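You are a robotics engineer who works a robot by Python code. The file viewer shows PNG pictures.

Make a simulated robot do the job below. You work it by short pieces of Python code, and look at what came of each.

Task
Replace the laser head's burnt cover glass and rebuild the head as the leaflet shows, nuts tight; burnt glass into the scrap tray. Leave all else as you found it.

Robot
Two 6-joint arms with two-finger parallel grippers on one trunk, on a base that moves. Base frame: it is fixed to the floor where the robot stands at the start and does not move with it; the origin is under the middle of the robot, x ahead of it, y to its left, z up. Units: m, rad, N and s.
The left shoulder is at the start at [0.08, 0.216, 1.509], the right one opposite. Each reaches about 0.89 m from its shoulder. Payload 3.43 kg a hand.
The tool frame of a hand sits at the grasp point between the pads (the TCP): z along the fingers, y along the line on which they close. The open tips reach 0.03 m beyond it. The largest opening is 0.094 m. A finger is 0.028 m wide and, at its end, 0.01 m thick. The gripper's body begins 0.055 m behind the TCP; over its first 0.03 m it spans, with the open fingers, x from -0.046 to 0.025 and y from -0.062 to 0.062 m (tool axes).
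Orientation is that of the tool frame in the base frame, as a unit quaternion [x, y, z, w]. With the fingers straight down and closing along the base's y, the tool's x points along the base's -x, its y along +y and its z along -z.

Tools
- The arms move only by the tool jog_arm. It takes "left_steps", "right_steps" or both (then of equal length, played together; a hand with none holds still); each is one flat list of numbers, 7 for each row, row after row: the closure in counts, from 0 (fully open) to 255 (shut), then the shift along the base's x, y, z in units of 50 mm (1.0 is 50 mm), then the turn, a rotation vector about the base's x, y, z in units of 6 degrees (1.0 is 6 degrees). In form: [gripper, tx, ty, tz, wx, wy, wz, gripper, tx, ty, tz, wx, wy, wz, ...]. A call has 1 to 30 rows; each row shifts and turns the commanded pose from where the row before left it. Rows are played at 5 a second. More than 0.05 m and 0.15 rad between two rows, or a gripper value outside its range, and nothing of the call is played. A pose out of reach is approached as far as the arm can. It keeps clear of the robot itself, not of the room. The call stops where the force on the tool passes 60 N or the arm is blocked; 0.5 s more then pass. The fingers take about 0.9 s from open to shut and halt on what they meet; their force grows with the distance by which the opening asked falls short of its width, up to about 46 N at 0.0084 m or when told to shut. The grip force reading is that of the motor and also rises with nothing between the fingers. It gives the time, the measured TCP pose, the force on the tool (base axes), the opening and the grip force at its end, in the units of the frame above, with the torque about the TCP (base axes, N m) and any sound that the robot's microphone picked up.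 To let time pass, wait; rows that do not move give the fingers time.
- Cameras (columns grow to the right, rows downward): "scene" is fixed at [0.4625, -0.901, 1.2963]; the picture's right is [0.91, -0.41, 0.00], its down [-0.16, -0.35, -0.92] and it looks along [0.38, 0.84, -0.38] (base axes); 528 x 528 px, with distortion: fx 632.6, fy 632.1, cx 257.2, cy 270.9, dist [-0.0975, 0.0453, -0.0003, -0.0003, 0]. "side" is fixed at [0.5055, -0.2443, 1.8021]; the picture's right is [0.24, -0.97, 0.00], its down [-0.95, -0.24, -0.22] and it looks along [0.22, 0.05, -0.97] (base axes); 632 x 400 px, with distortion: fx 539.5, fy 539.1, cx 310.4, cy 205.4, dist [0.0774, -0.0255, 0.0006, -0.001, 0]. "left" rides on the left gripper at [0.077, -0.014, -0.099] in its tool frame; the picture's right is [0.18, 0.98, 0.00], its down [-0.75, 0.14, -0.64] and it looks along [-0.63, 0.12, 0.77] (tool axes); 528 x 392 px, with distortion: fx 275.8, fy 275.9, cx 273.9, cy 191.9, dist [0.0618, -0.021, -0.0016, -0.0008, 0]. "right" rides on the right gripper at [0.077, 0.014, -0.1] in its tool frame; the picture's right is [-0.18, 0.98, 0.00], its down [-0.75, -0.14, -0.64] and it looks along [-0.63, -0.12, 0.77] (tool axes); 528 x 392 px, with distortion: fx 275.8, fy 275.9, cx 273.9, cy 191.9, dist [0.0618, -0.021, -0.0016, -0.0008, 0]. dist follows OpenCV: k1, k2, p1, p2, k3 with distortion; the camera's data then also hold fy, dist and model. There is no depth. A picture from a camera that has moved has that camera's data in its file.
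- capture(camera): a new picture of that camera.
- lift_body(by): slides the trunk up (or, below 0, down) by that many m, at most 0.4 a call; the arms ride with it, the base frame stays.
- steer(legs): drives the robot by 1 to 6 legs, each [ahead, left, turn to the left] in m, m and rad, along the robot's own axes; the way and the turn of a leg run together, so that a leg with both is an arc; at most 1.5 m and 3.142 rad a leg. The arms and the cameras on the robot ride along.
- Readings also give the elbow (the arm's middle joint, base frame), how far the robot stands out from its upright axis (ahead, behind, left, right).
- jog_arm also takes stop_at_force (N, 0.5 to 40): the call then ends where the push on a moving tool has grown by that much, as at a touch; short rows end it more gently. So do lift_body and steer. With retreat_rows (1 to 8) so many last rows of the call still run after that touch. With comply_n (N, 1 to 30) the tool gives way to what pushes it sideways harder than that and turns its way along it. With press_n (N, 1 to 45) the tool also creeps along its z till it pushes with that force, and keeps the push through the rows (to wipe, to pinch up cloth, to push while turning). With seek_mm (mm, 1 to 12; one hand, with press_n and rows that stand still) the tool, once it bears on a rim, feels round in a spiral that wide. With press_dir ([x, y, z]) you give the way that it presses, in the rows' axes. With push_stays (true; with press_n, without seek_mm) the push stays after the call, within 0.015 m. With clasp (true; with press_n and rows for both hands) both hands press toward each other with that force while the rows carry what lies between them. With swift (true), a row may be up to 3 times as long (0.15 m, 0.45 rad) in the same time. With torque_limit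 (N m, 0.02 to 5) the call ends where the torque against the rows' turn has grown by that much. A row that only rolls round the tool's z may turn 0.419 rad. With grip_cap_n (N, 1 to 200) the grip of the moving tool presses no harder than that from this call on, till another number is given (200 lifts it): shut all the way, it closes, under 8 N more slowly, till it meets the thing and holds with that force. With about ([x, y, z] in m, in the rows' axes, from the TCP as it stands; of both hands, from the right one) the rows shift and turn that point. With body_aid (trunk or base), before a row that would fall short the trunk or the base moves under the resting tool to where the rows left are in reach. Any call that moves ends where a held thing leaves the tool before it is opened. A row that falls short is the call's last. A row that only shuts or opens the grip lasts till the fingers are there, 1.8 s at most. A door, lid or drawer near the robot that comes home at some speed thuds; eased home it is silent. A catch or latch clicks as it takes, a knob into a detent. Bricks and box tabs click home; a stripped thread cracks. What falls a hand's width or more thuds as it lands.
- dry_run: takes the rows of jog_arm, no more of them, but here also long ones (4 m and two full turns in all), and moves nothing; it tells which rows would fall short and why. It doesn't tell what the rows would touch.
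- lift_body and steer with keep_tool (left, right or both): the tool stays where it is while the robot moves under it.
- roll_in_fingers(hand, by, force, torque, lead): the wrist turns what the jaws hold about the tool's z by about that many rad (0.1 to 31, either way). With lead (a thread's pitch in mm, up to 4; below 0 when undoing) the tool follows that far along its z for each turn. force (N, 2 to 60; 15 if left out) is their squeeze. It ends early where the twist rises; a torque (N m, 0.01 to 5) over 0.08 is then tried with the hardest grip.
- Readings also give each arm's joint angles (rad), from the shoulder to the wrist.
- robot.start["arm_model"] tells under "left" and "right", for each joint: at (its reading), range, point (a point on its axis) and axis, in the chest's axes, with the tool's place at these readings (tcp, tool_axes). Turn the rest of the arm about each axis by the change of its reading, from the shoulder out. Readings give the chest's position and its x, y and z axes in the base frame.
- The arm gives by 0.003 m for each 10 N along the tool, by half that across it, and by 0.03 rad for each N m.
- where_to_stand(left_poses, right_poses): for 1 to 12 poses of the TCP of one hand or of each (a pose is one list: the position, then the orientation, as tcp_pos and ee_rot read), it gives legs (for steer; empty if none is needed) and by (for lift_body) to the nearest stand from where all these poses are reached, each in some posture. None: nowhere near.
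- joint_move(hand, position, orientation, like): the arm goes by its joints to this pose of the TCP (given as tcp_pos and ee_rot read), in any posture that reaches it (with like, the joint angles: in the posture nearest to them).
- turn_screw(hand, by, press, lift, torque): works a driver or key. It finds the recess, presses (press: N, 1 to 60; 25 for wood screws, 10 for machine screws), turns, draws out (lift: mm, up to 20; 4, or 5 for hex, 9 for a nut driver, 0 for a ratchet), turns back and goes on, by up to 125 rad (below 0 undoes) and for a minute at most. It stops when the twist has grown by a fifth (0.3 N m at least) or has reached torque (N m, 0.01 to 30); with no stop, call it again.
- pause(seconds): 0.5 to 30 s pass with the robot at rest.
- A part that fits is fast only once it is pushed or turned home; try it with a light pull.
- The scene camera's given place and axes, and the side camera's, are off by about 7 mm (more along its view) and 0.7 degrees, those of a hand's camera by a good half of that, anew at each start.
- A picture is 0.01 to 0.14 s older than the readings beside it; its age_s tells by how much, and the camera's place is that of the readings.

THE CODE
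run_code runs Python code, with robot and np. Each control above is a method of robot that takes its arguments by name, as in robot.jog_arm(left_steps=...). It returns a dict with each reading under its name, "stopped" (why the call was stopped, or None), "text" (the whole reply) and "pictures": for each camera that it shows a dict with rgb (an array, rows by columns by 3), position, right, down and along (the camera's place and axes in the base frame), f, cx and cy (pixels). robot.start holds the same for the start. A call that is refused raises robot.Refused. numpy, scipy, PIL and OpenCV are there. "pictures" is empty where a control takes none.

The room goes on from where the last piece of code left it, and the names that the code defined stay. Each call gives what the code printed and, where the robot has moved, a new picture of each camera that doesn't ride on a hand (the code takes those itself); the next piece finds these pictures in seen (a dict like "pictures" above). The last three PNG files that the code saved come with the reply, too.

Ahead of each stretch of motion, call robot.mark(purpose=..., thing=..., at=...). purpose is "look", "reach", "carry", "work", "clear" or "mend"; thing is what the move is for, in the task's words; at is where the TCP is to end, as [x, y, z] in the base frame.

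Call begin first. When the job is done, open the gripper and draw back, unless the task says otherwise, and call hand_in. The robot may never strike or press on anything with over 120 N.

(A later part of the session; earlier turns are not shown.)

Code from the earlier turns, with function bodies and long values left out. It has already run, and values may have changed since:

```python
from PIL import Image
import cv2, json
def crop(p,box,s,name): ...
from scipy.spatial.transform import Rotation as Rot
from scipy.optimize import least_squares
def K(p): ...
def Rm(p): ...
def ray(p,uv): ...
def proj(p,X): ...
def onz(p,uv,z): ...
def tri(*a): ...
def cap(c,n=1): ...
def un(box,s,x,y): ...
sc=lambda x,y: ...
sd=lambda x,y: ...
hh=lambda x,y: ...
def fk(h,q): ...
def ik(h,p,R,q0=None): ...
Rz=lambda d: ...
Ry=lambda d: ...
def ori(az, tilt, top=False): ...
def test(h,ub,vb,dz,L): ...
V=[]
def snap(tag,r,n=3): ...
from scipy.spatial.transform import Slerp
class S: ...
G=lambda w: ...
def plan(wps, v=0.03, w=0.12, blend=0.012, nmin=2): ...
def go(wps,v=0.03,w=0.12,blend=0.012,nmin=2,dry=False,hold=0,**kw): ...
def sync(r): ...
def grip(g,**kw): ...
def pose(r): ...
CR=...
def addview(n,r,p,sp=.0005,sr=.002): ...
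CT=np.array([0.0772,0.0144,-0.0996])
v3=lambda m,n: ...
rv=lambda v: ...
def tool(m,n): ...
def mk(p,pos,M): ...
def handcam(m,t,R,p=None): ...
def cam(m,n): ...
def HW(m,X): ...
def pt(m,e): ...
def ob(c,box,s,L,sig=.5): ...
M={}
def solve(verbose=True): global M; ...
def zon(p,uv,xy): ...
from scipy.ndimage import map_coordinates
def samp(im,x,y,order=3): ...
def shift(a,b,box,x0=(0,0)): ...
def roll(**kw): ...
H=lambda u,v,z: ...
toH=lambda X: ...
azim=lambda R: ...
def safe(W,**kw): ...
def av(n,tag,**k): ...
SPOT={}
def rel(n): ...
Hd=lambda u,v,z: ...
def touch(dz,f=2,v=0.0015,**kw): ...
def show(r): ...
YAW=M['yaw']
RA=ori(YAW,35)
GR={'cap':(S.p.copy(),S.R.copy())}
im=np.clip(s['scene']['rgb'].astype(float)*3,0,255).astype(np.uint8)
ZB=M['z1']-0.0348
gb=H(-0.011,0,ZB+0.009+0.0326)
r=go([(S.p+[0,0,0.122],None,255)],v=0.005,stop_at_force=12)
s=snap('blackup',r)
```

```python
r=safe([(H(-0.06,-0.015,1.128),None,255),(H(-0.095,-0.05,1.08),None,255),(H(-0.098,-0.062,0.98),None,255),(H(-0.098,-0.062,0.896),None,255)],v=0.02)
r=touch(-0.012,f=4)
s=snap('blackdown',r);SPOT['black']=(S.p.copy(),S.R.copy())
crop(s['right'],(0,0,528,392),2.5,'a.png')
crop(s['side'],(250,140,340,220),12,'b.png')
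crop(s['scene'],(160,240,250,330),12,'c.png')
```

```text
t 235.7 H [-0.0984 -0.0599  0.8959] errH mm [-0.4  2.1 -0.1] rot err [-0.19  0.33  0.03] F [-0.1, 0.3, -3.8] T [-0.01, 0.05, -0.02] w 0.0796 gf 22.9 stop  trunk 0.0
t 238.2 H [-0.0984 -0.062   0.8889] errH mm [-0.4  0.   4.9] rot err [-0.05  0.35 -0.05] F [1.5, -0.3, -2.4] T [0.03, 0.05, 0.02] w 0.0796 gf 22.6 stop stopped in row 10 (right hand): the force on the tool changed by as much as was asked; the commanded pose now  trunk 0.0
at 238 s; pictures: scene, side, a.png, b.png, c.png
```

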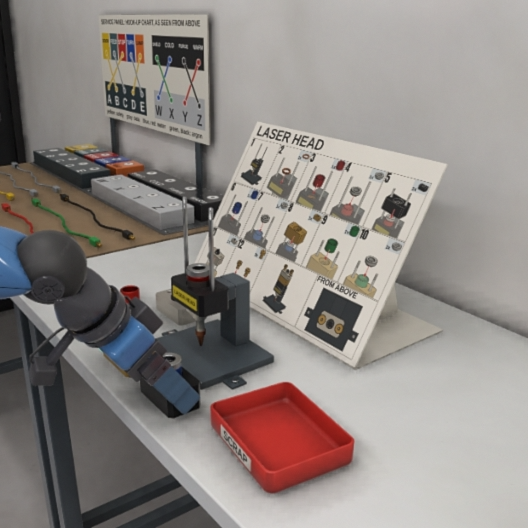

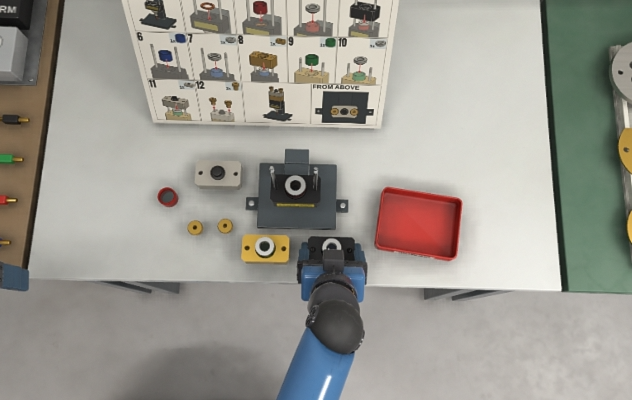

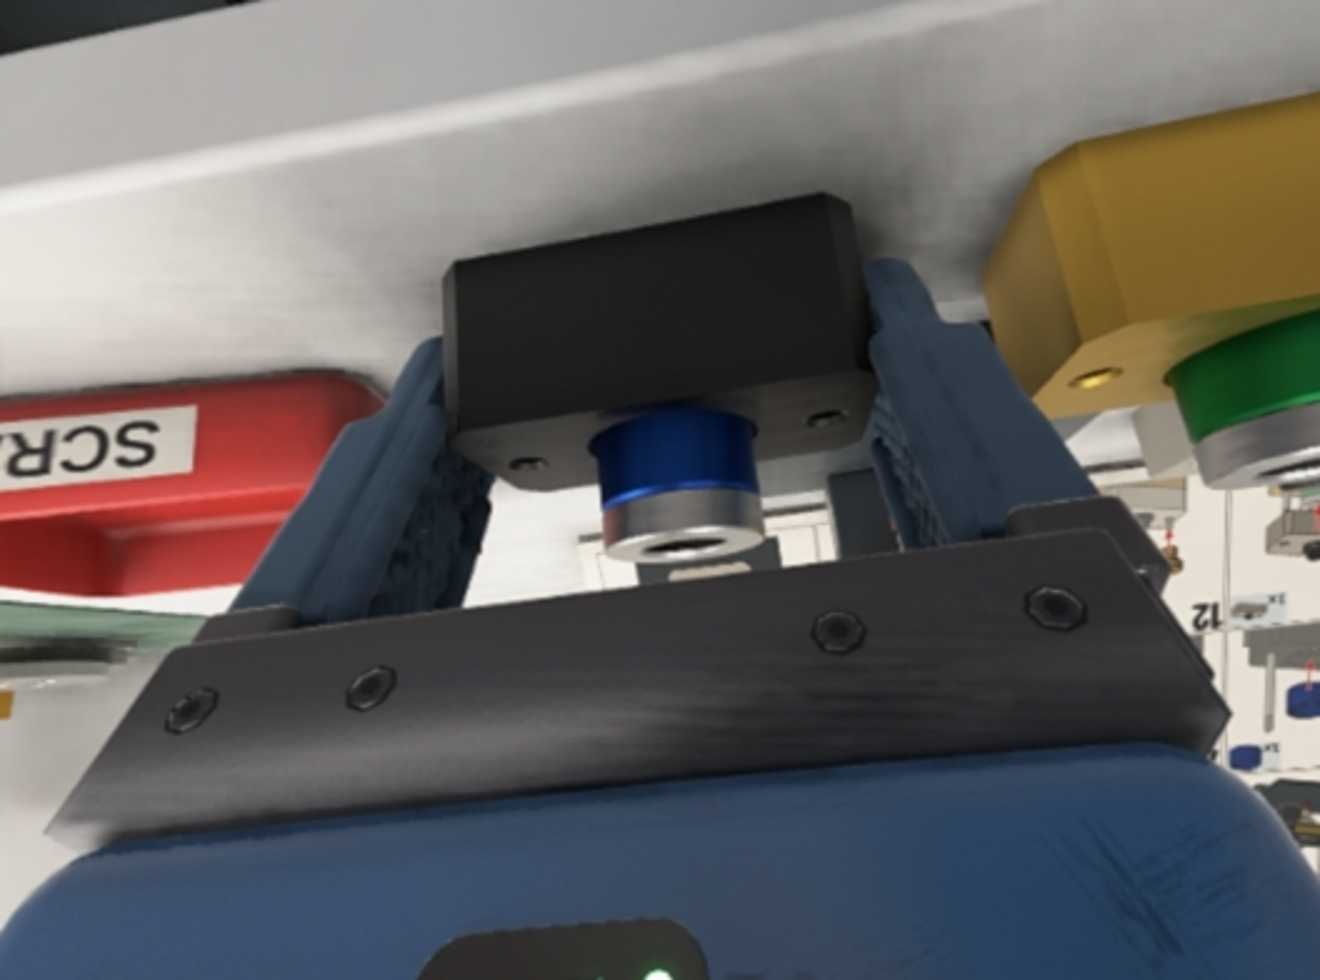

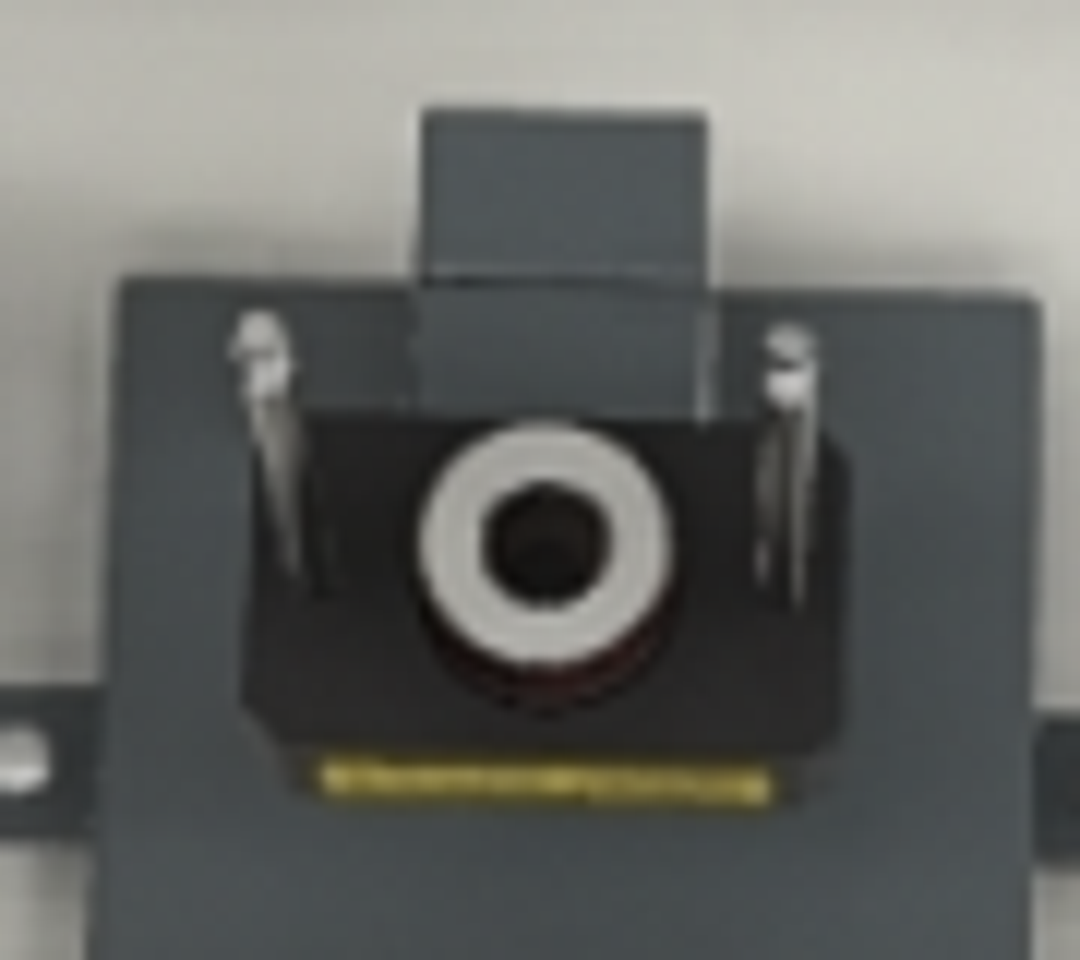

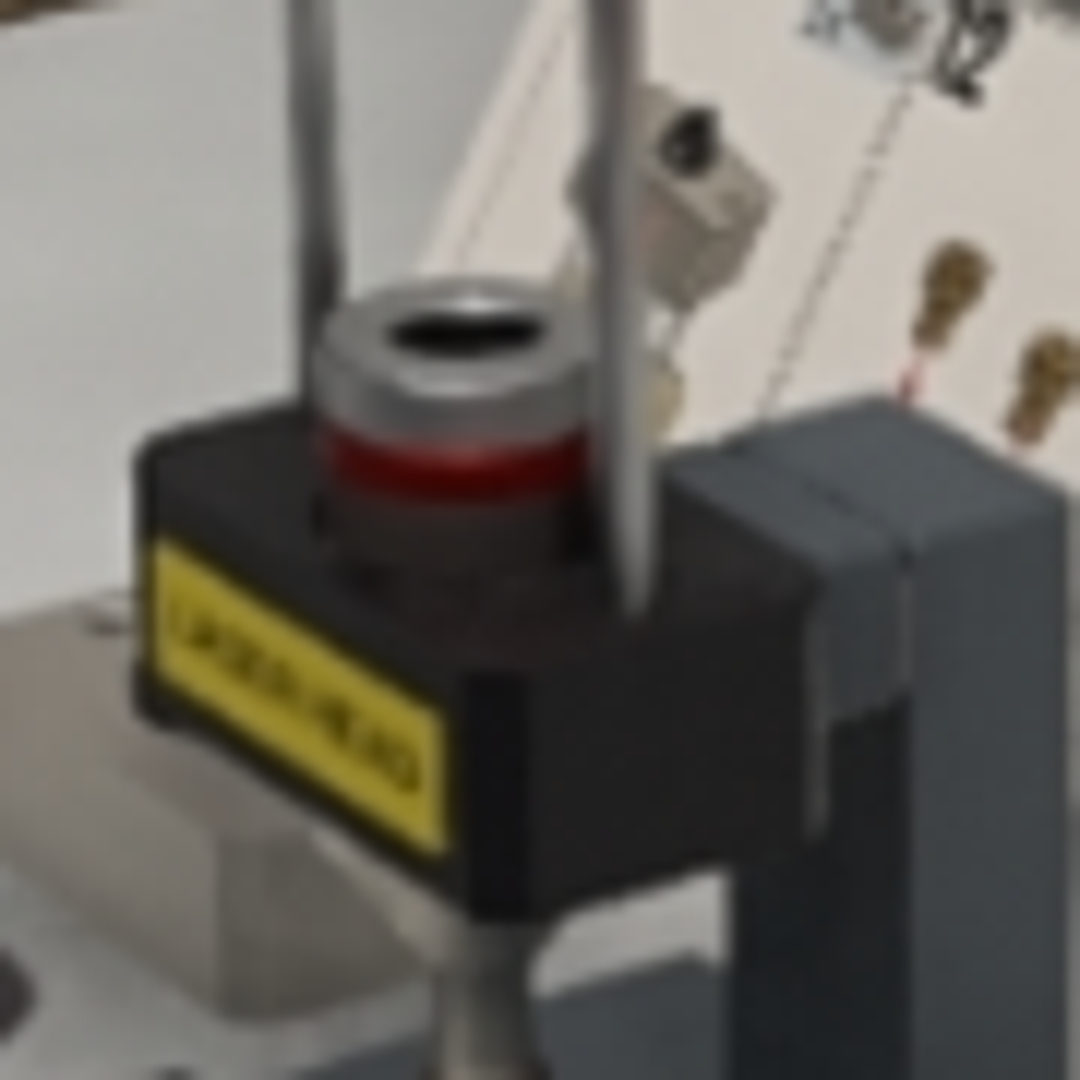

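```python
from scipy.ndimage import spline_filter
getv=lambda tag:[v for v in V if v['tag']==tag][-1]
def seg(a,b,n=12,m=.1): return np.array(a,float)+np.linspace(m,1-m,n)[:,None]*(np.array(b,float)-np.array(a,float))
def cyl(c,o,R,r,kind,z,z2=None,rng=None,n=14):
    # c camera; o,R frame of the cylinder; kind: 'F' near arc, 'B' far arc, 'L'/'R' outline sides
    q=R.T@(c['position']-o);a=np.arctan2(q[1],q[0]);d=np.hypot(q[0],q[1])
    if kind in'FB':
        lo,hi=rng or(-70,70);t=a+np.radians(np.linspace(lo,hi,n))+(np.pi if kind=='B' else 0);X=np.c_[r*np.cos(t),r*np.sin(t),np.full(n,z)]
    else:
        t=a+np.arccos(r/d)*(1 if kind=='R' else -1);X=seg([r*np.cos(t),r*np.sin(t),z],[r*np.cos(t),r*np.sin(t),z2],n)
    return o+X@R.T
def efit(fn,pri,rad=(2.5,1.5,1.0),sig=.35,out=None,box=None,s=5,thr=4):
    # fn(m)-> list of (camera dict with rgb, Nx3 points)
    ks=list(pri);mu=np.array([pri[k][0] for k in ks],float);sg=np.array([pri[k][1] for k in ks]);x=np.zeros(len(ks));cache={}
    pj=lambda x:[(c,proj(c,X)) for c,X in fn(dict(zip(ks,mu+sg*x)))]
    for rd in rad:
        T=[];N=[];Wt=[];Id=[]
        for c,q in pj(x):
            k=id(c['rgb'])
            if k not in cache: cache[k]=[spline_filter(c['rgb'][...,j].astype(float)) for j in range(3)]
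            tn=np.gradient(q,axis=0);n=np.c_[-tn[:,1],tn[:,0]];n/=np.linalg.norm(n,axis=1)[:,None]
            ts=np.arange(-rd-.5,rd+.51,.1);Q=q[:,None]+ts[None,:,None]*n[:,None]
            I=np.stack([map_coordinates(f,[Q[...,1],Q[...,0]],order=3,prefilter=False,mode='nearest') for f in cache[k]],-1)
            g=np.linalg.norm(I[:,10:]-I[:,:-10],axis=-1);j=g.argmax(1)
            ok=(j>0)&(j<g.shape[1]-1)&(g.max(1)>thr)&(q[:,0]>2)&(q[:,1]>2)
            T.append(q+ts[5:-5][j][:,None]*n);N.append(n);Wt.append(ok*1.);Id+= [k]*len(q)
        T,N,Wt=map(np.concatenate,(T,N,Wt));Id=np.array(Id)
        res=lambda x:np.r_[((np.concatenate([q for c,q in pj(x)])-T)*N).sum(1)*Wt/sig,x]
        so=least_squares(res,x,loss='soft_l1',f_scale=1.0);x=so.x
    m=dict(zip(ks,mu+sg*x));sd_=np.sqrt(np.diag(np.linalg.inv(so.jac.T@so.jac)))*sg
    print('rms',round(float(np.sqrt((so.fun[:len(T)]**2).sum()/max(Wt.sum(),1))*sig),2),'n',int(Wt.sum()),'/',len(Wt),'; '.join(f'{k} {m[k]:.4f}~{e:.4f}' for k,e in zip(ks,sd_)))
    if out:
        L=pj(x);Q=np.concatenate([q for c,q in L]);ims=[]
        for k in dict.fromkeys(Id):
            c=[c for c,q in L if id(c['rgb'])==k][0];q=Q[Id==k];lo=np.maximum(q.min(0)-12,0).astype(int);hi=np.minimum(q.max(0)+12,c['rgb'].shape[1::-1]).astype(int)
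            sc_=min(800/(hi[1]-lo[1]),1000/(hi[0]-lo[0]));im=cv2.resize(c['rgb'][lo[1]:hi[1],lo[0]:hi[0]],None,fx=sc_,fy=sc_,interpolation=cv2.INTER_CUBIC)
            for a,b,w_ in zip(q,T[Id==k],Wt[Id==k]):
                if w_: cv2.circle(im,tuple(int(round(z)) for z in(b-lo+.5)*sc_-.5),2,(255,0,255),-1)
                cv2.circle(im,tuple(int(round(z)) for z in(a-lo+.5)*sc_-.5),2,(0,255,0),-1)
            ims.append(np.pad(im,((0,max(0,802-im.shape[0])),(0,4),(0,0))))
        Image.fromarray(np.hstack(ims)).save(out)
    return m
def tpri(v,sp=.0007,sr=.002,pre=''):
    t,R=pose(v['r']);p=v['right'];R2=Rm(p).T@CR;t2=p['position']-R2@CT
    v['t0']=(t+t2)/2;v['R0']=Rot.from_matrix([R,R2]).mean().as_matrix();h=toH(v['t0'])
    return {**{pre+k:(h[i],sp) for i,k in enumerate(['tu','tv','tz'])},**{pre+f'r{i}':(0,sr) for i in range(3)}}
def tpose(v,m,pre=''): return H(m[pre+'tu'],m[pre+'tv'],m[pre+'tz']),rv(v3(m,pre+'r'))@v['R0']
def tcam(v,m,pre=''): return handcam(M,*tpose(v,m,pre),v['right'])
def fcam(v,n): c=cam(M,n);c['rgb']=v[n]['rgb'];return c
RH=Rz(M['yaw']);I3=np.eye(3)
v=getv('atblack');v2=getv('blackdown')
def label(c):
    b,ll,a0,a1=M['b'],M['ll'],M['lz0'],M['lz1']
    return [(c,HW(M,seg(p,q))) for p,q in [((-b,-ll,a0),(-b,ll,a0)),((-b,-ll,a1),(-b,ll,a1)),((-b,-ll,a0),(-b,-ll,a1)),((-b,ll,a0),(-b,ll,a1))]]
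def fn(m):
    c=tcam(v,m);o=H(m['cu'],m['cv'],0);L=label(c)
    for k in'LR':
        L+=[(c,cyl(c,o,I3,m['rc'],k,1.0,1.011)),(c,cyl(c,o,I3,m['rs'],k,1.012,1.018,n=6))]
        for sg in(-1,1): L.append((c,cyl(c,H(0,sg*M['s'],0),I3,m['rr'],k,1.002,1.028)))
    L+=[(c,cyl(c,o,I3,m['rs'],'F',m['zc'])),(c,cyl(c,o,I3,m['rs'],'B',m['zs'])),(c,HW(M,seg((-M['b'],-.035,m['z1']),(-M['b'],.035,m['z1']))))]
    return L
m=efit(fn,dict(**tpri(v),cu=(0,.0004),cv=(0,.0005),rc=(.015,.002),rs=(.015,.002),rr=(.003,.001),zc=(1.0115,.002),zs=(1.019,.002),z1=(M['z1'],.001)),out='a.png')
c=handcam(M,np.zeros(3),I3,getv('atL')['right']);c['rgb']=getv('atL')['right']['rgb']
def onx(c,uv,x):
    o,d=ray(c,uv);return o+d*(x-o[0])/d[0]
for q in [(757,329),(886,340),(917,473),(982,475),(1019,620),(342,398),(224,425),(190,578),(108,618)]: print(q,onx(c,un((170,60),6,*q),0.0135))
SC=cam(M,'scene');print('spacer top',toH(zon(SC,un((160,240),12,466,333),H(0,0,0))),'base top',toH(zon(SC,un((160,240),12,465,672),H(-M['b'],-.035,0))))
print('glass',toH([M['gx'],M['gy'],M['gz']]),{k:round(M[k],4) for k in ['z0','z1','z2','z3','zb','b','c','zr']})
```

```text
rms 0.27 n 162 / 184 tu -0.0128~0.0001; tv 0.0012~0.0000; tz 1.0034~0.0001; r0 0.0000~0.0008; r1 0.0019~0.0020; r2 0.0005~0.0019; cu -0.0000~0.0004; cv 0.0001~0.0001; rc 0.0158~0.0001; rs 0.0158~0.0001; rr 0.0027~0.0000; zc 1.0116~0.0001; zs 1.0184~0.0001; z1 0.9987~0.0001
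(757, 329) [0.0135 0.0181 0.0301]
(886, 340) [0.0135 0.0281 0.024 ]
(917, 473) [0.0135 0.0277 0.0028]
(982, 475) [0.0135 0.0319 0.0011]
(1019, 620) [ 0.0135  0.0312 -0.0165]
(342, 398) [ 0.0135 -0.018   0.0308]
(224, 425) [ 0.0135 -0.0284  0.0294]
(190, 578) [ 0.0135 -0.0265  0.0048]
(108, 618) [ 0.0135 -0.032   0.0009]
spacer top [ 0.0002 -0.0001  0.9847] base top [-0.0225 -0.0351  0.963 ]
glass [0.0057 0.2296 0.8686] {'z0': np.float64(0.8502), 'z1': np.float64(0.9978), 'z2': np.float64(1.0325), 'z3': np.float64(1.059), 'zb': np.float64(0.9339), 'b': np.float64(0.0227), 'c': np.float64(0.0049), 'zr': np.float64(1.0733)}
at 238 s; pictures: a.png
```

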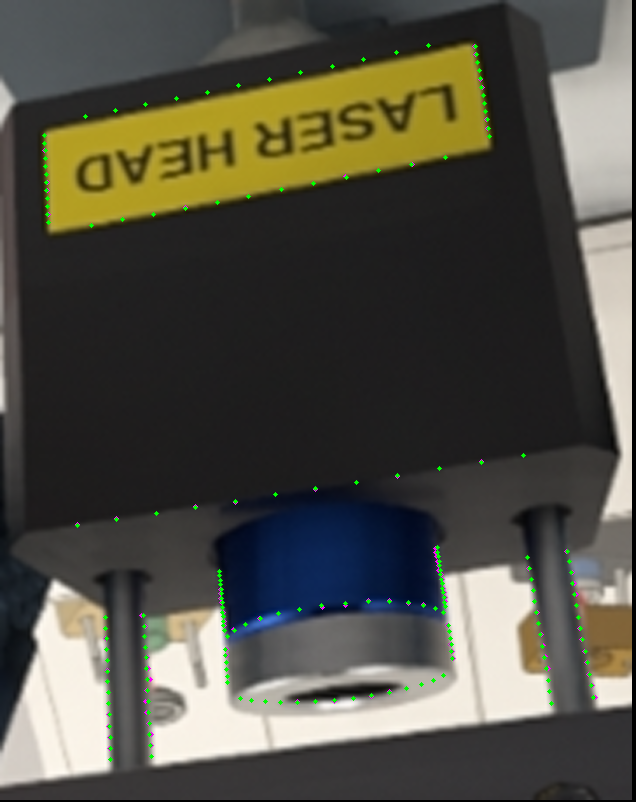

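```python
def boxov(tag,box,s,name,camn='scene'):
    v=getv(tag);tpri(v);c=fcam(v,camn);im=cv2.resize(c['rgb'][box[1]:box[3],box[0]:box[2]],None,fx=s,fy=s,interpolation=cv2.INTER_CUBIC)
    for pts,col in [([(-.025,y,-.08) for y in(-.015,.015)]+[(-.046,y,-.08) for y in(.015,-.015)],(0,255,0)),([(-.025,-.045,-.055),(-.025,.045,-.055),(.025,.045,-.055),(.025,-.045,-.055)],(255,255,0)),([(-.025,-.045,-.08),(-.025,.045,-.08),(.025,.045,-.08),(.025,-.045,-.08)],(255,0,0))]:
        q=(proj(c,v['t0']+np.array(pts)@v['R0'].T)-box[:2]+.5)*s-.5;cv2.polylines(im,[q.round().astype(np.int32)],True,col,1)
    Image.fromarray(im).save(name)
boxov('rollR2',(155,60,255,150),11,'a.png');boxov('rollL2',(130,60,230,150),11,'b.png');boxov('atgold',(115,140,215,230),11,'c.png')
ch=np.array(S.r['chest position']);CA=np.array(S.r['chest axes']).T
def ikw(p,R,dz=0,q0=(0.3,.6,0,1.2,0,-1.7,-1.0)):
    return ik('right',CA.T@(np.array(p)-ch-[0,0,dz]),CA.T@R,q0)
for dz in(0,-.05,-.08,-.1,-.12):
    print(dz)
    for n,p in [('cell',(0,0,.998)),('up',(0,0,1.03)),('front',(-.05,0,1.03)),('back',(.05,0,1.03)),('back',(.05,.06,1.03)),('tray',(-.035,-.19,.89)),('glass',(.006,.23,.888))]:
        q,e=ikw(H(*p),ori(YAW+90,0),dz);print('  ',n,q.round(2),round(e,4))
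print([toH(onz(cam(M,'side'),sd(*q),0.875)) for q in [(1100,255),(1452,305),(1420,582),(1060,530)]])
```

```text
0
   cell [ 0.26  0.68  0.    0.85 -0.   -1.53 -1.71] 0.0
   up [ 0.26  0.67  0.    0.97 -0.   -1.65 -1.71] 0.0
   front [ 0.28  0.5   0.    1.27 -0.   -1.77 -1.72] 0.0
   back [ 0.25  0.97  0.    0.41 -0.   -1.37 -1.69] 0.0
   back [ 0.16  0.92  0.    0.51 -0.   -1.42 -1.6 ] 0.0
   tray [ 0.59  0.84  0.    0.22 -0.   -0.96 -2.03] 0.0328
   glass [-0.13  0.84  0.    0.22 -0.   -0.96 -1.31] 0.0326
-0.05
   cell [ 0.26  0.67  0.    1.03 -0.   -1.7  -1.71] 0.0
   up [ 0.26  0.68  0.    1.12 -0.   -1.8  -1.71] 0.0
   front [ 0.28  0.52  0.    1.39 -0.   -1.91 -1.72] 0.0
   back [ 0.25  0.89  0.    0.72 -0.   -1.61 -1.69] 0.0
   back [ 0.16  0.86  0.    0.77 -0.   -1.63 -1.6 ] 0.0
   tray [ 0.59  0.92  0.    0.22 -0.   -1.1  -2.03] 0.0113
   glass [-0.13  0.91  0.    0.22 -0.   -1.09 -1.31] 0.0108
-0.08
   cell [ 0.26  0.68  0.    1.11 -0.   -1.79 -1.71] 0.0
   up [ 0.26  0.69  0.    1.19 -0.   -1.88 -1.71] 0.0
   front [ 0.28  0.55  0.    1.45 -0.   -1.99 -1.72] 0.0
   back [ 0.25  0.88  0.    0.83 -0.   -1.71 -1.69] 0.0
   back [ 0.16  0.86  0.    0.87 -0.   -1.73 -1.6 ] 0.0
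   tray [ 0.59  0.93  0.    0.28 -0.   -1.21 -2.03] 0.0
   glass [-0.13  0.91  0.    0.32 -0.   -1.23 -1.31] 0.0
-0.1
   cell [ 0.26  0.69  0.    1.16 -0.   -1.85 -1.71] 0.0
   up [ 0.26  0.71  0.    1.22 -0.   -1.93 -1.71] 0.0
   front [ 0.28  0.55  0.    1.48 -0.   -2.01 -1.72] 0.0088
   back [ 0.25  0.89  0.    0.88 -0.   -1.77 -1.69] 0.0
   back [ 0.16  0.87  0.    0.92 -0.   -1.79 -1.6 ] 0.0
   tray [ 0.59  0.83  0.    0.56 -0.   -1.38 -2.03] 0.0
   glass [-0.13  0.82  0.    0.57 -0.   -1.39 -1.31] 0.0
-0.12
   cell [ 0.26  0.7   0.    1.2  -0.   -1.9  -1.71] 0.0
   up [ 0.26  0.72  0.    1.26 -0.   -1.98 -1.71] 0.0
   front [ 0.28  0.56  0.    1.52 -0.   -2.01 -1.72] 0.0203
   back [ 0.25  0.9   0.    0.92 -0.   -1.82 -1.69] 0.0
   back [ 0.16  0.88  0.    0.96 -0.   -1.84 -1.6 ] 0.0
   tray [ 0.59  0.79  0.    0.69 -0.   -1.48 -2.03] 0.0
   glass [-0.13  0.78  0.    0.7  -0.   -1.48 -1.31] 0.0
[array([ 0.0312, -0.1541,  0.875 ]), array([ 0.0142, -0.2908,  0.875 ]), array([-0.0947, -0.2742,  0.875 ]), array([-0.0784, -0.138 ,  0.875 ])]
at 238 s; pictures: a.png, b.png, c.png
```

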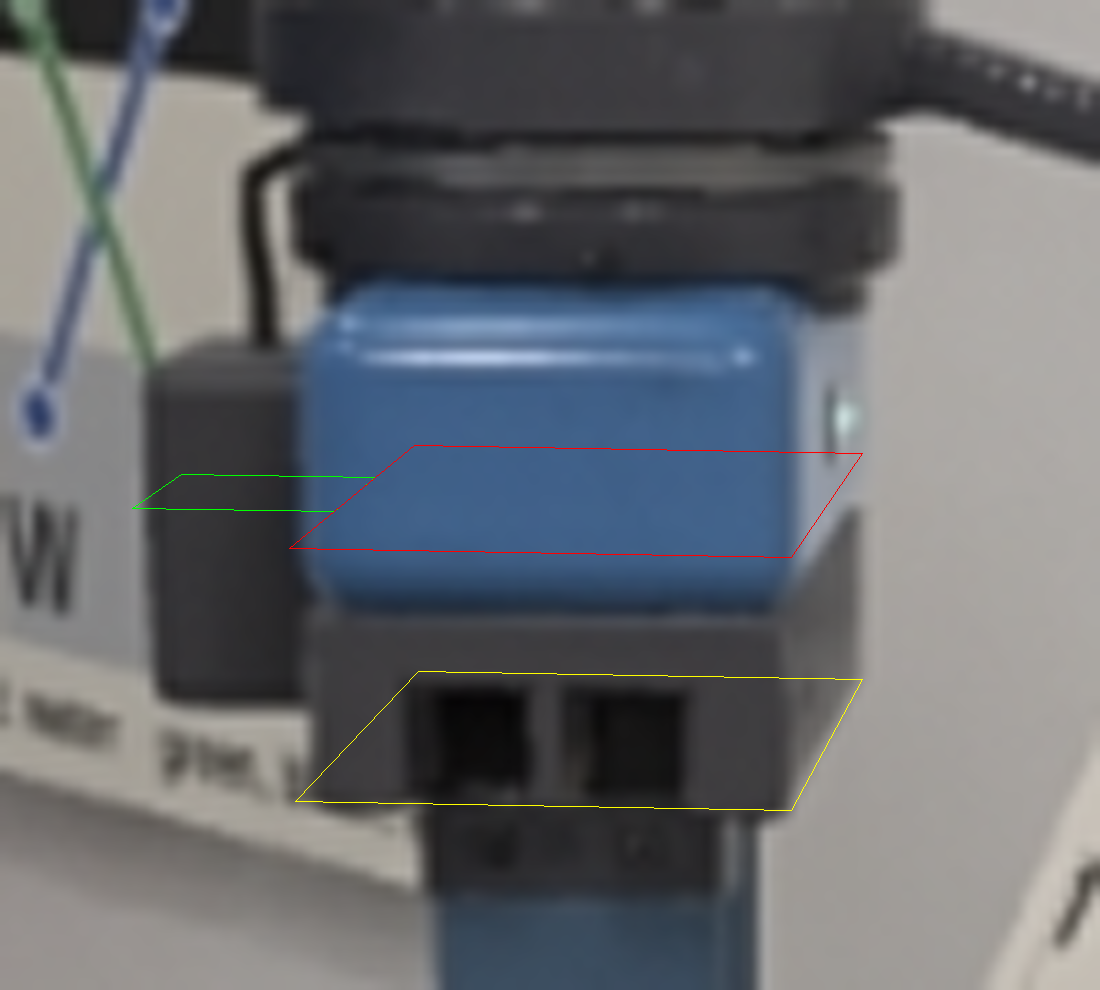

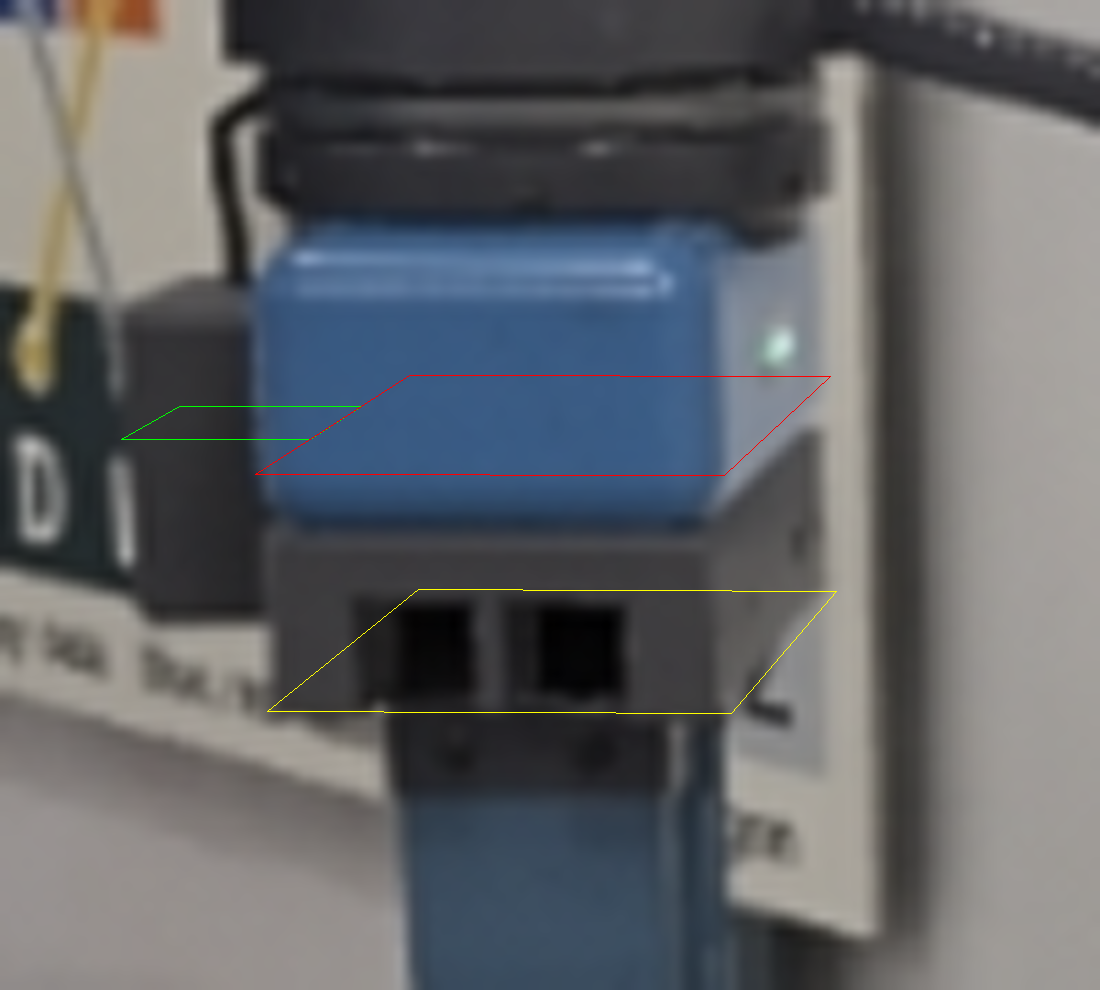

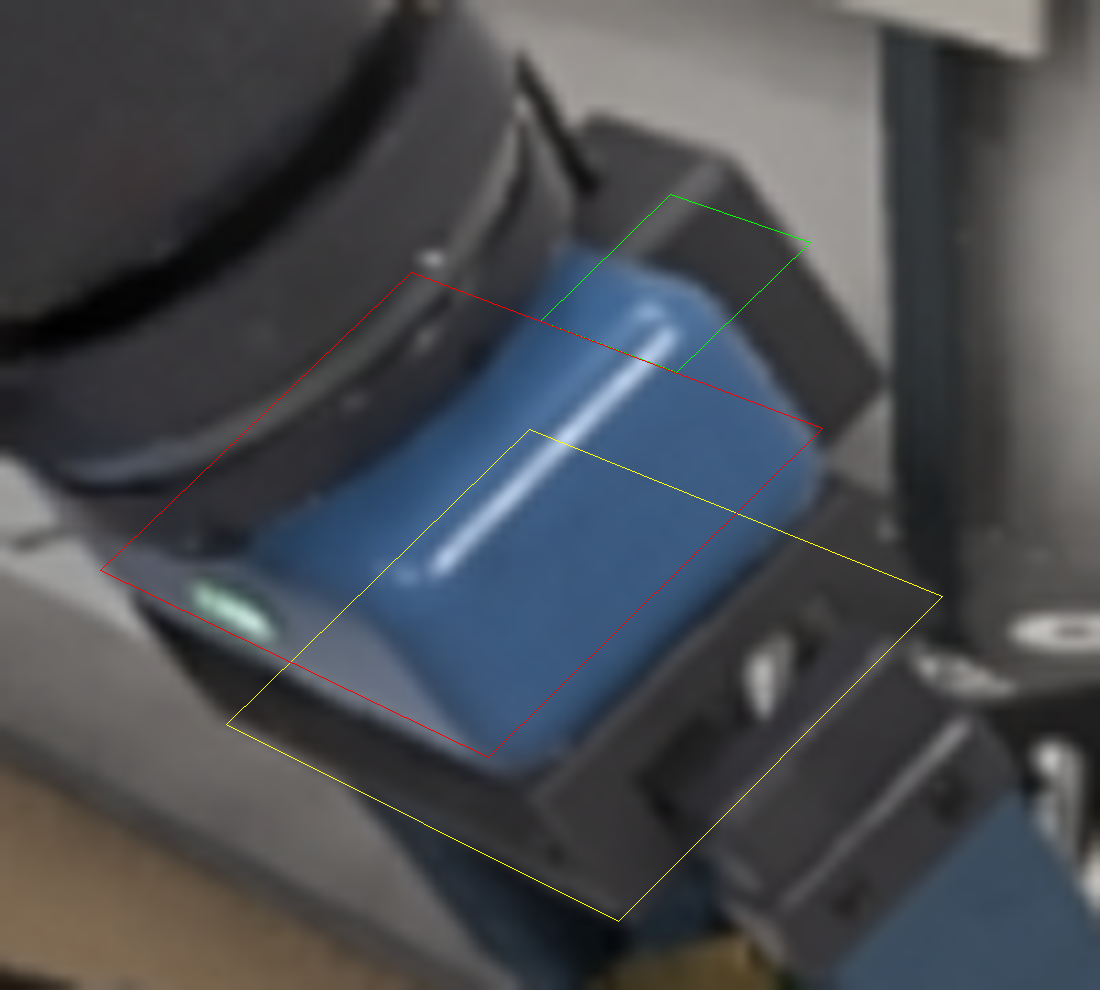

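```python
TB=52
RB=lambda az:ori(YAW+az,TB,True)
CC=np.array([-0.0135,0,0.030])
tcpB=lambda u,v,z,az:H(u,v,z)-RB(az)@CC
o,d=ray(SC,un((160,240),12,908,553));oh=toH(o);dh=RH.T@d;print('post corner',oh+dh*(-0.018-oh[1])/dh[1])
for dz in(0,-.09,-.11,-.13):
    print(dz);q=(0.6,.6,0,1.0,.6,-1.4,1.0)
    for n,p in [('prehigh',(-.015,-.07,1.105,78)),('pre',(-.015,-.07,.995,78)),('cell',(0,0,.966,78)),('up',(0,0,1.10,78)),('tray',(-.03,-.2,.86,30)),('tray',(-.03,-.2,.86,40)),('mid',(-.09,0,1.0,30)),('glass',(.006,.23,.858,30)),('glass',(.006,.23,.858,20)),('glassup',(-.03,.15,1.1,40))]:
        q,e=ikw(tcpB(*p),RB(p[3]),dz,(0.5,.5,0,1.2,.6,-1.2,1.6));print('  ',n,q.round(2),round(e,4))
```

```text
post corner [ 0.0465 -0.018   0.9529]
0
   prehigh [ 0.68  0.82  0.    0.79  0.88 -1.86  1.38] 0.0
   pre [ 0.68  0.93  0.    0.22  0.83 -1.51  1.04] 0.0152
   cell [ 0.57  0.88  0.    0.22  0.88 -1.4   1.07] 0.0141
   up [ 0.57  0.72  0.    0.94  0.91 -1.81  1.5 ] 0.0
   tray [ 0.87  0.71  0.    0.22  1.12 -0.88  1.18] 0.0321
   tray [ 0.87  0.74  0.    0.22  1.03 -0.97  1.13] 0.0482
   mid [ 0.6   0.02  0.    1.69  0.78 -1.22  2.06] 0.0
   glass [-0.02  0.33  0.    0.81  0.84 -0.39  2.11] 0.0
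   glass [-0.09  0.3   0.    0.86  0.37 -0.28  2.7 ] 0.0
   glassup [ 0.23  0.18  0.    1.82  0.62 -1.32  2.4 ] 0.0
-0.09
   prehigh [ 0.68  0.83  0.    1.03  0.97 -2.01  1.6 ] 0.0033
   pre [ 0.68  0.83  0.    0.7   0.87 -1.81  1.32] 0.0
   cell [ 0.57  0.75  0.    0.76  0.89 -1.71  1.38] 0.0
   up [ 0.57  0.76  0.    1.16  0.98 -1.96  1.72] 0.0
   tray [ 0.89  0.61  0.    0.66  0.96 -1.17  1.5 ] 0.0
   tray [ 0.9   0.84  0.    0.22  1.   -1.17  1.21] 0.0054
   mid [ 0.6   0.06  0.    1.93  0.73 -1.43  2.26] 0.0
   glass [-0.02  0.21  0.    1.29  0.47 -0.68  2.53] 0.0
   glass [-0.09  0.19  0.    1.32  0.17 -0.61  2.92] 0.0
   glassup [ 0.23  0.28  0.    1.98  0.6  -1.54  2.56] 0.0
-0.11
   prehigh [ 0.68  0.84  0.    1.07  1.   -2.01  1.65] 0.0103
   pre [ 0.68  0.82  0.    0.79  0.88 -1.86  1.38] 0.0
   cell [ 0.57  0.73  0.    0.85  0.9  -1.76  1.44] 0.0
   up [ 0.57  0.78  0.    1.19  0.99 -1.99  1.76] 0.0
   tray [ 0.89  0.57  0.    0.8   0.93 -1.22  1.59] 0.0
   tray [ 0.9   0.77  0.    0.44  0.96 -1.27  1.33] 0.0
   mid [ 0.6   0.08  0.    1.97  0.73 -1.47  2.3 ] 0.0
   glass [-0.02  0.2   0.    1.37  0.44 -0.74  2.58] 0.0
   glass [-0.09  0.18  0.    1.4   0.16 -0.68  2.94] 0.0
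   glassup [ 0.23  0.32  0.    2.01  0.6  -1.59  2.59] 0.0
-0.13
   prehigh [ 0.69  0.85  0.    1.11  1.02 -2.01  1.69] 0.0166
   pre [ 0.68  0.81  0.    0.86  0.9  -1.9   1.43] 0.0
   cell [ 0.57  0.73  0.    0.93  0.91 -1.8   1.49] 0.0
   up [ 0.57  0.79  0.    1.22  1.01 -2.01  1.81] 0.0011
   tray [ 0.89  0.55  0.    0.91  0.91 -1.27  1.66] 0.0
   tray [ 0.9   0.7   0.    0.64  0.93 -1.35  1.45] 0.0
   mid [ 0.6   0.1   0.    2.01  0.72 -1.52  2.34] 0.0
   glass [-0.02  0.2   0.    1.44  0.41 -0.8   2.61] 0.0
   glass [-0.09  0.17  0.    1.46  0.15 -0.74  2.95] 0.0
   glassup [ 0.23  0.35  0.    2.03  0.6  -1.64  2.62] 0.0
at 238 s; pictures: none, as the robot has not moved
```

```python
robot.mark(purpose='clear',thing='black block of the laser head',at=list(S.p+[0,0,.05]))
grip(0)
s=snap('blackfree',S.r)
S.p=S.p+Hd(-0.0008,0,0)
robot.mark(purpose='reach',thing='burnt cover glass',at=list(tcpB(0,0,.966,78)))
Rm_=Slerp([0,1],Rot.from_matrix([RA,RB(78)]))(0.4).as_matrix()
r=safe([(S.p+Hd(0,0,0.075),None,0),(H(-0.075,-0.08,1.05),Rm_,G(0.07)),(tcpB(-.014,-.065,1.09,78),RB(78),G(0.046))],v=0.025,blend=0.008)
r=robot.lift_body(by=-0.10);S.p=S.p+[0,0,-.10];S.r=r;show(r)
s=snap('preB',r)
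crop(s['right'],(0,0,528,392),2.5,'a.png')
crop(s['side'],(240,130,400,260),8,'b.png')
```

```text
t 239.2 H [-0.0986 -0.0615  0.8892] errH mm [-0.6  0.5  0.3] rot err [-0.05  0.35 -0.05] F [-0.15, -0.01, -0.28] T [0.01, -0.02, 0.01] w 0.094 gf 0.1 stop  trunk 0.0
t 244.7 H [-0.016  -0.0808  1.1195] errH mm [ 1.2 -0.9  0.4] rot err [0.19 0.15 0.11] F [-0.8, 0.0, 0.4] T [0.02, -0.01, -0.01] w 0.0447 gf 0.0 stop  trunk 0.0
t 246.5 H [-0.0173 -0.0793  1.0192] errH mm [-0.1  0.7  0.1] rot err [0.11 0.16 0.29] F [0.1, 0.6, -1.0] T [0.01, 0.01, -0.03] w 0.0447 gf 0.1 stop  trunk 0.1
at 246 s; pictures: scene, side, a.png, b.png
```

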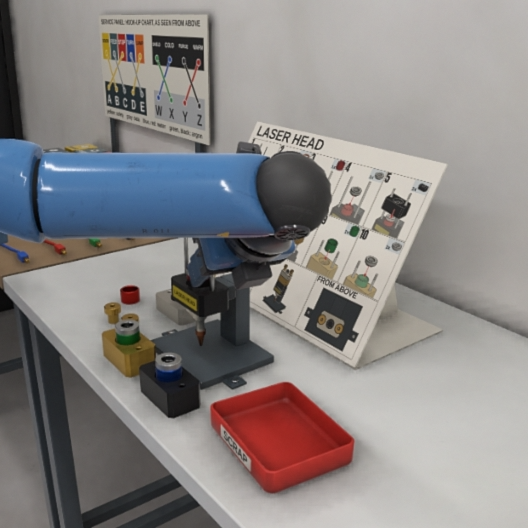

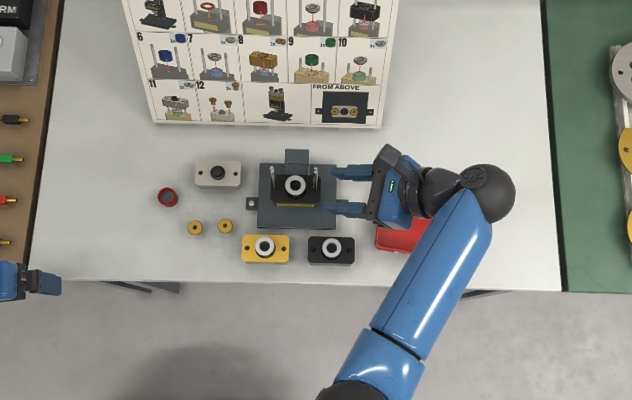

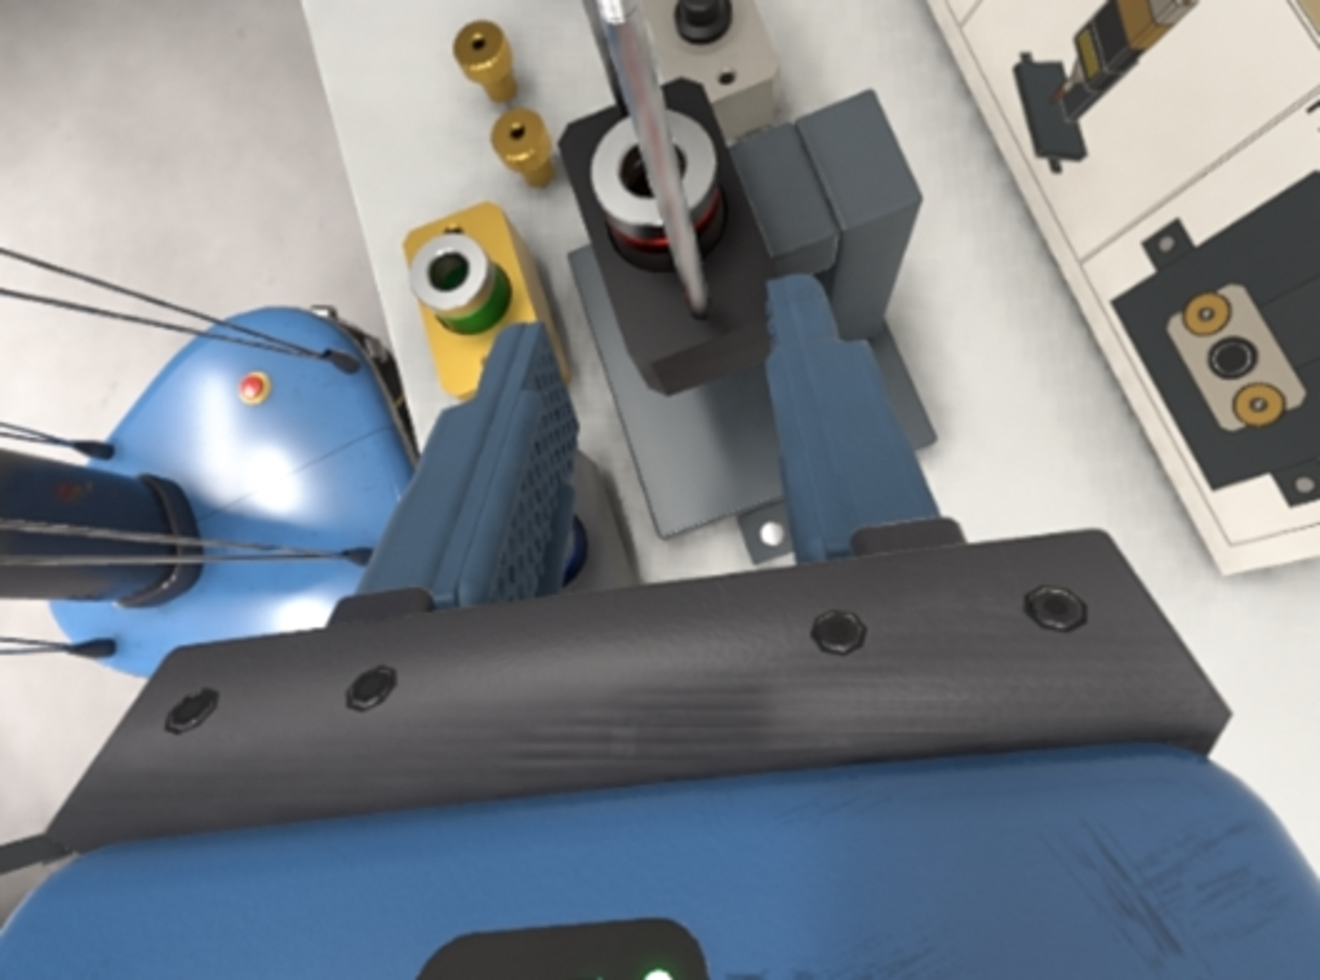

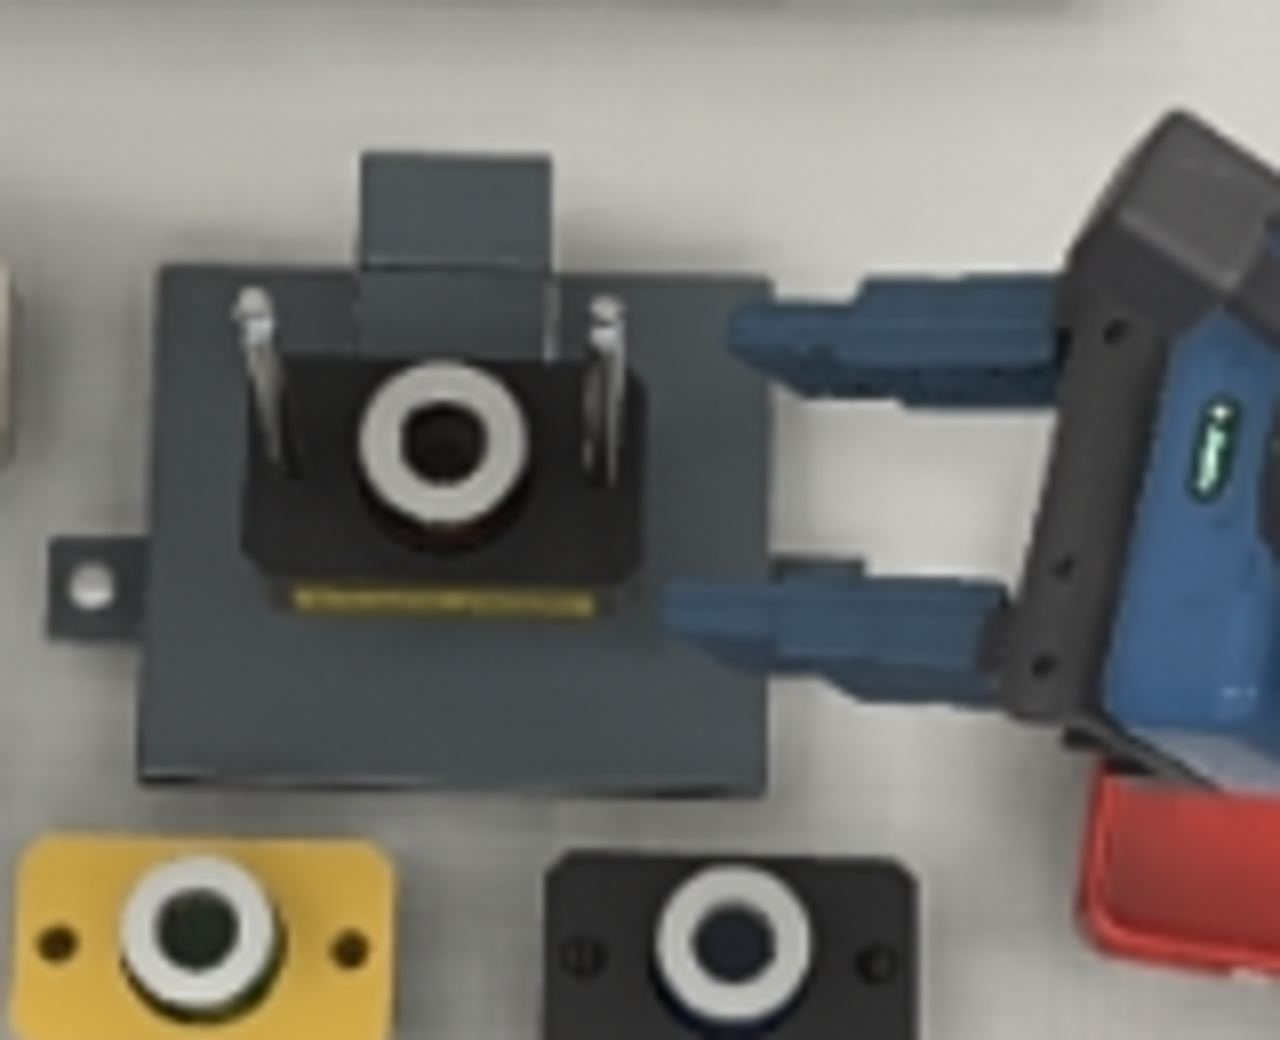

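```python
v=getv('preB');pr=tpri(v);ZT=0.963;ZS=0.984
def ring(c,o,R,z,r=0.0158,ri=0.008):
    return [(c,cyl(c,o,R,r,'B',z,rng=(-100,-25))),(c,cyl(c,o,R,r,'B',z,rng=(25,100)))]
def fn(m):
    c=tcam(v,m);b=M['b']
    L=ring(c,H(m['cu'],m['cv'],0),I3,ZS)
    L+=[(c,HW(M,seg((-b,-.035,ZT),(-b,.035,ZT)))),(c,HW(M,seg((b,.02,ZT),(b,.035,ZT),6))),(c,HW(M,seg((-.018,.04,ZT),(-.006,.04,ZT),6))),(c,HW(M,seg((.01,.04,ZT),(.018,.04,ZT),4)))]
    return L
m=efit(fn,dict(**pr,cu=(0,.001),cv=(0,.001)),out='c.png');print(toH(S.p))
r=safe([(tcpB(-.003,-.014,.973,78),None,G(0.042)),(tcpB(0,0,.967,78),None,G(0.042))],v=0.008,blend=0.003,stop_at_force=6)
s=snap('atB',r)
crop(s['right'],(150,40,390,240),5,'a.png')
crop(s['side'],(240,130,400,260),8,'b.png')
```

```text
rms 0.13 n 56 / 56 tu -0.0169~0.0002; tv -0.0788~0.0004; tz 1.0169~0.0004; r0 -0.0002~0.0020; r1 -0.0001~0.0019; r2 0.0000~0.0017; cu 0.0002~0.0001; cv 0.0007~0.0002
[-0.0172 -0.08    1.0191]
t 249.8 H [-0.0034 -0.0152  0.9962] errH mm [-0.2 -0.2  0.1] rot err [0.01 0.05 0.33] F [-0.3, -0.1, 0.0] T [-0.01, 0.02, 0.03] w 0.0419 gf 0.0 stop  trunk 0.1
at 250 s; pictures: scene, side, c.png, a.png, b.png
```

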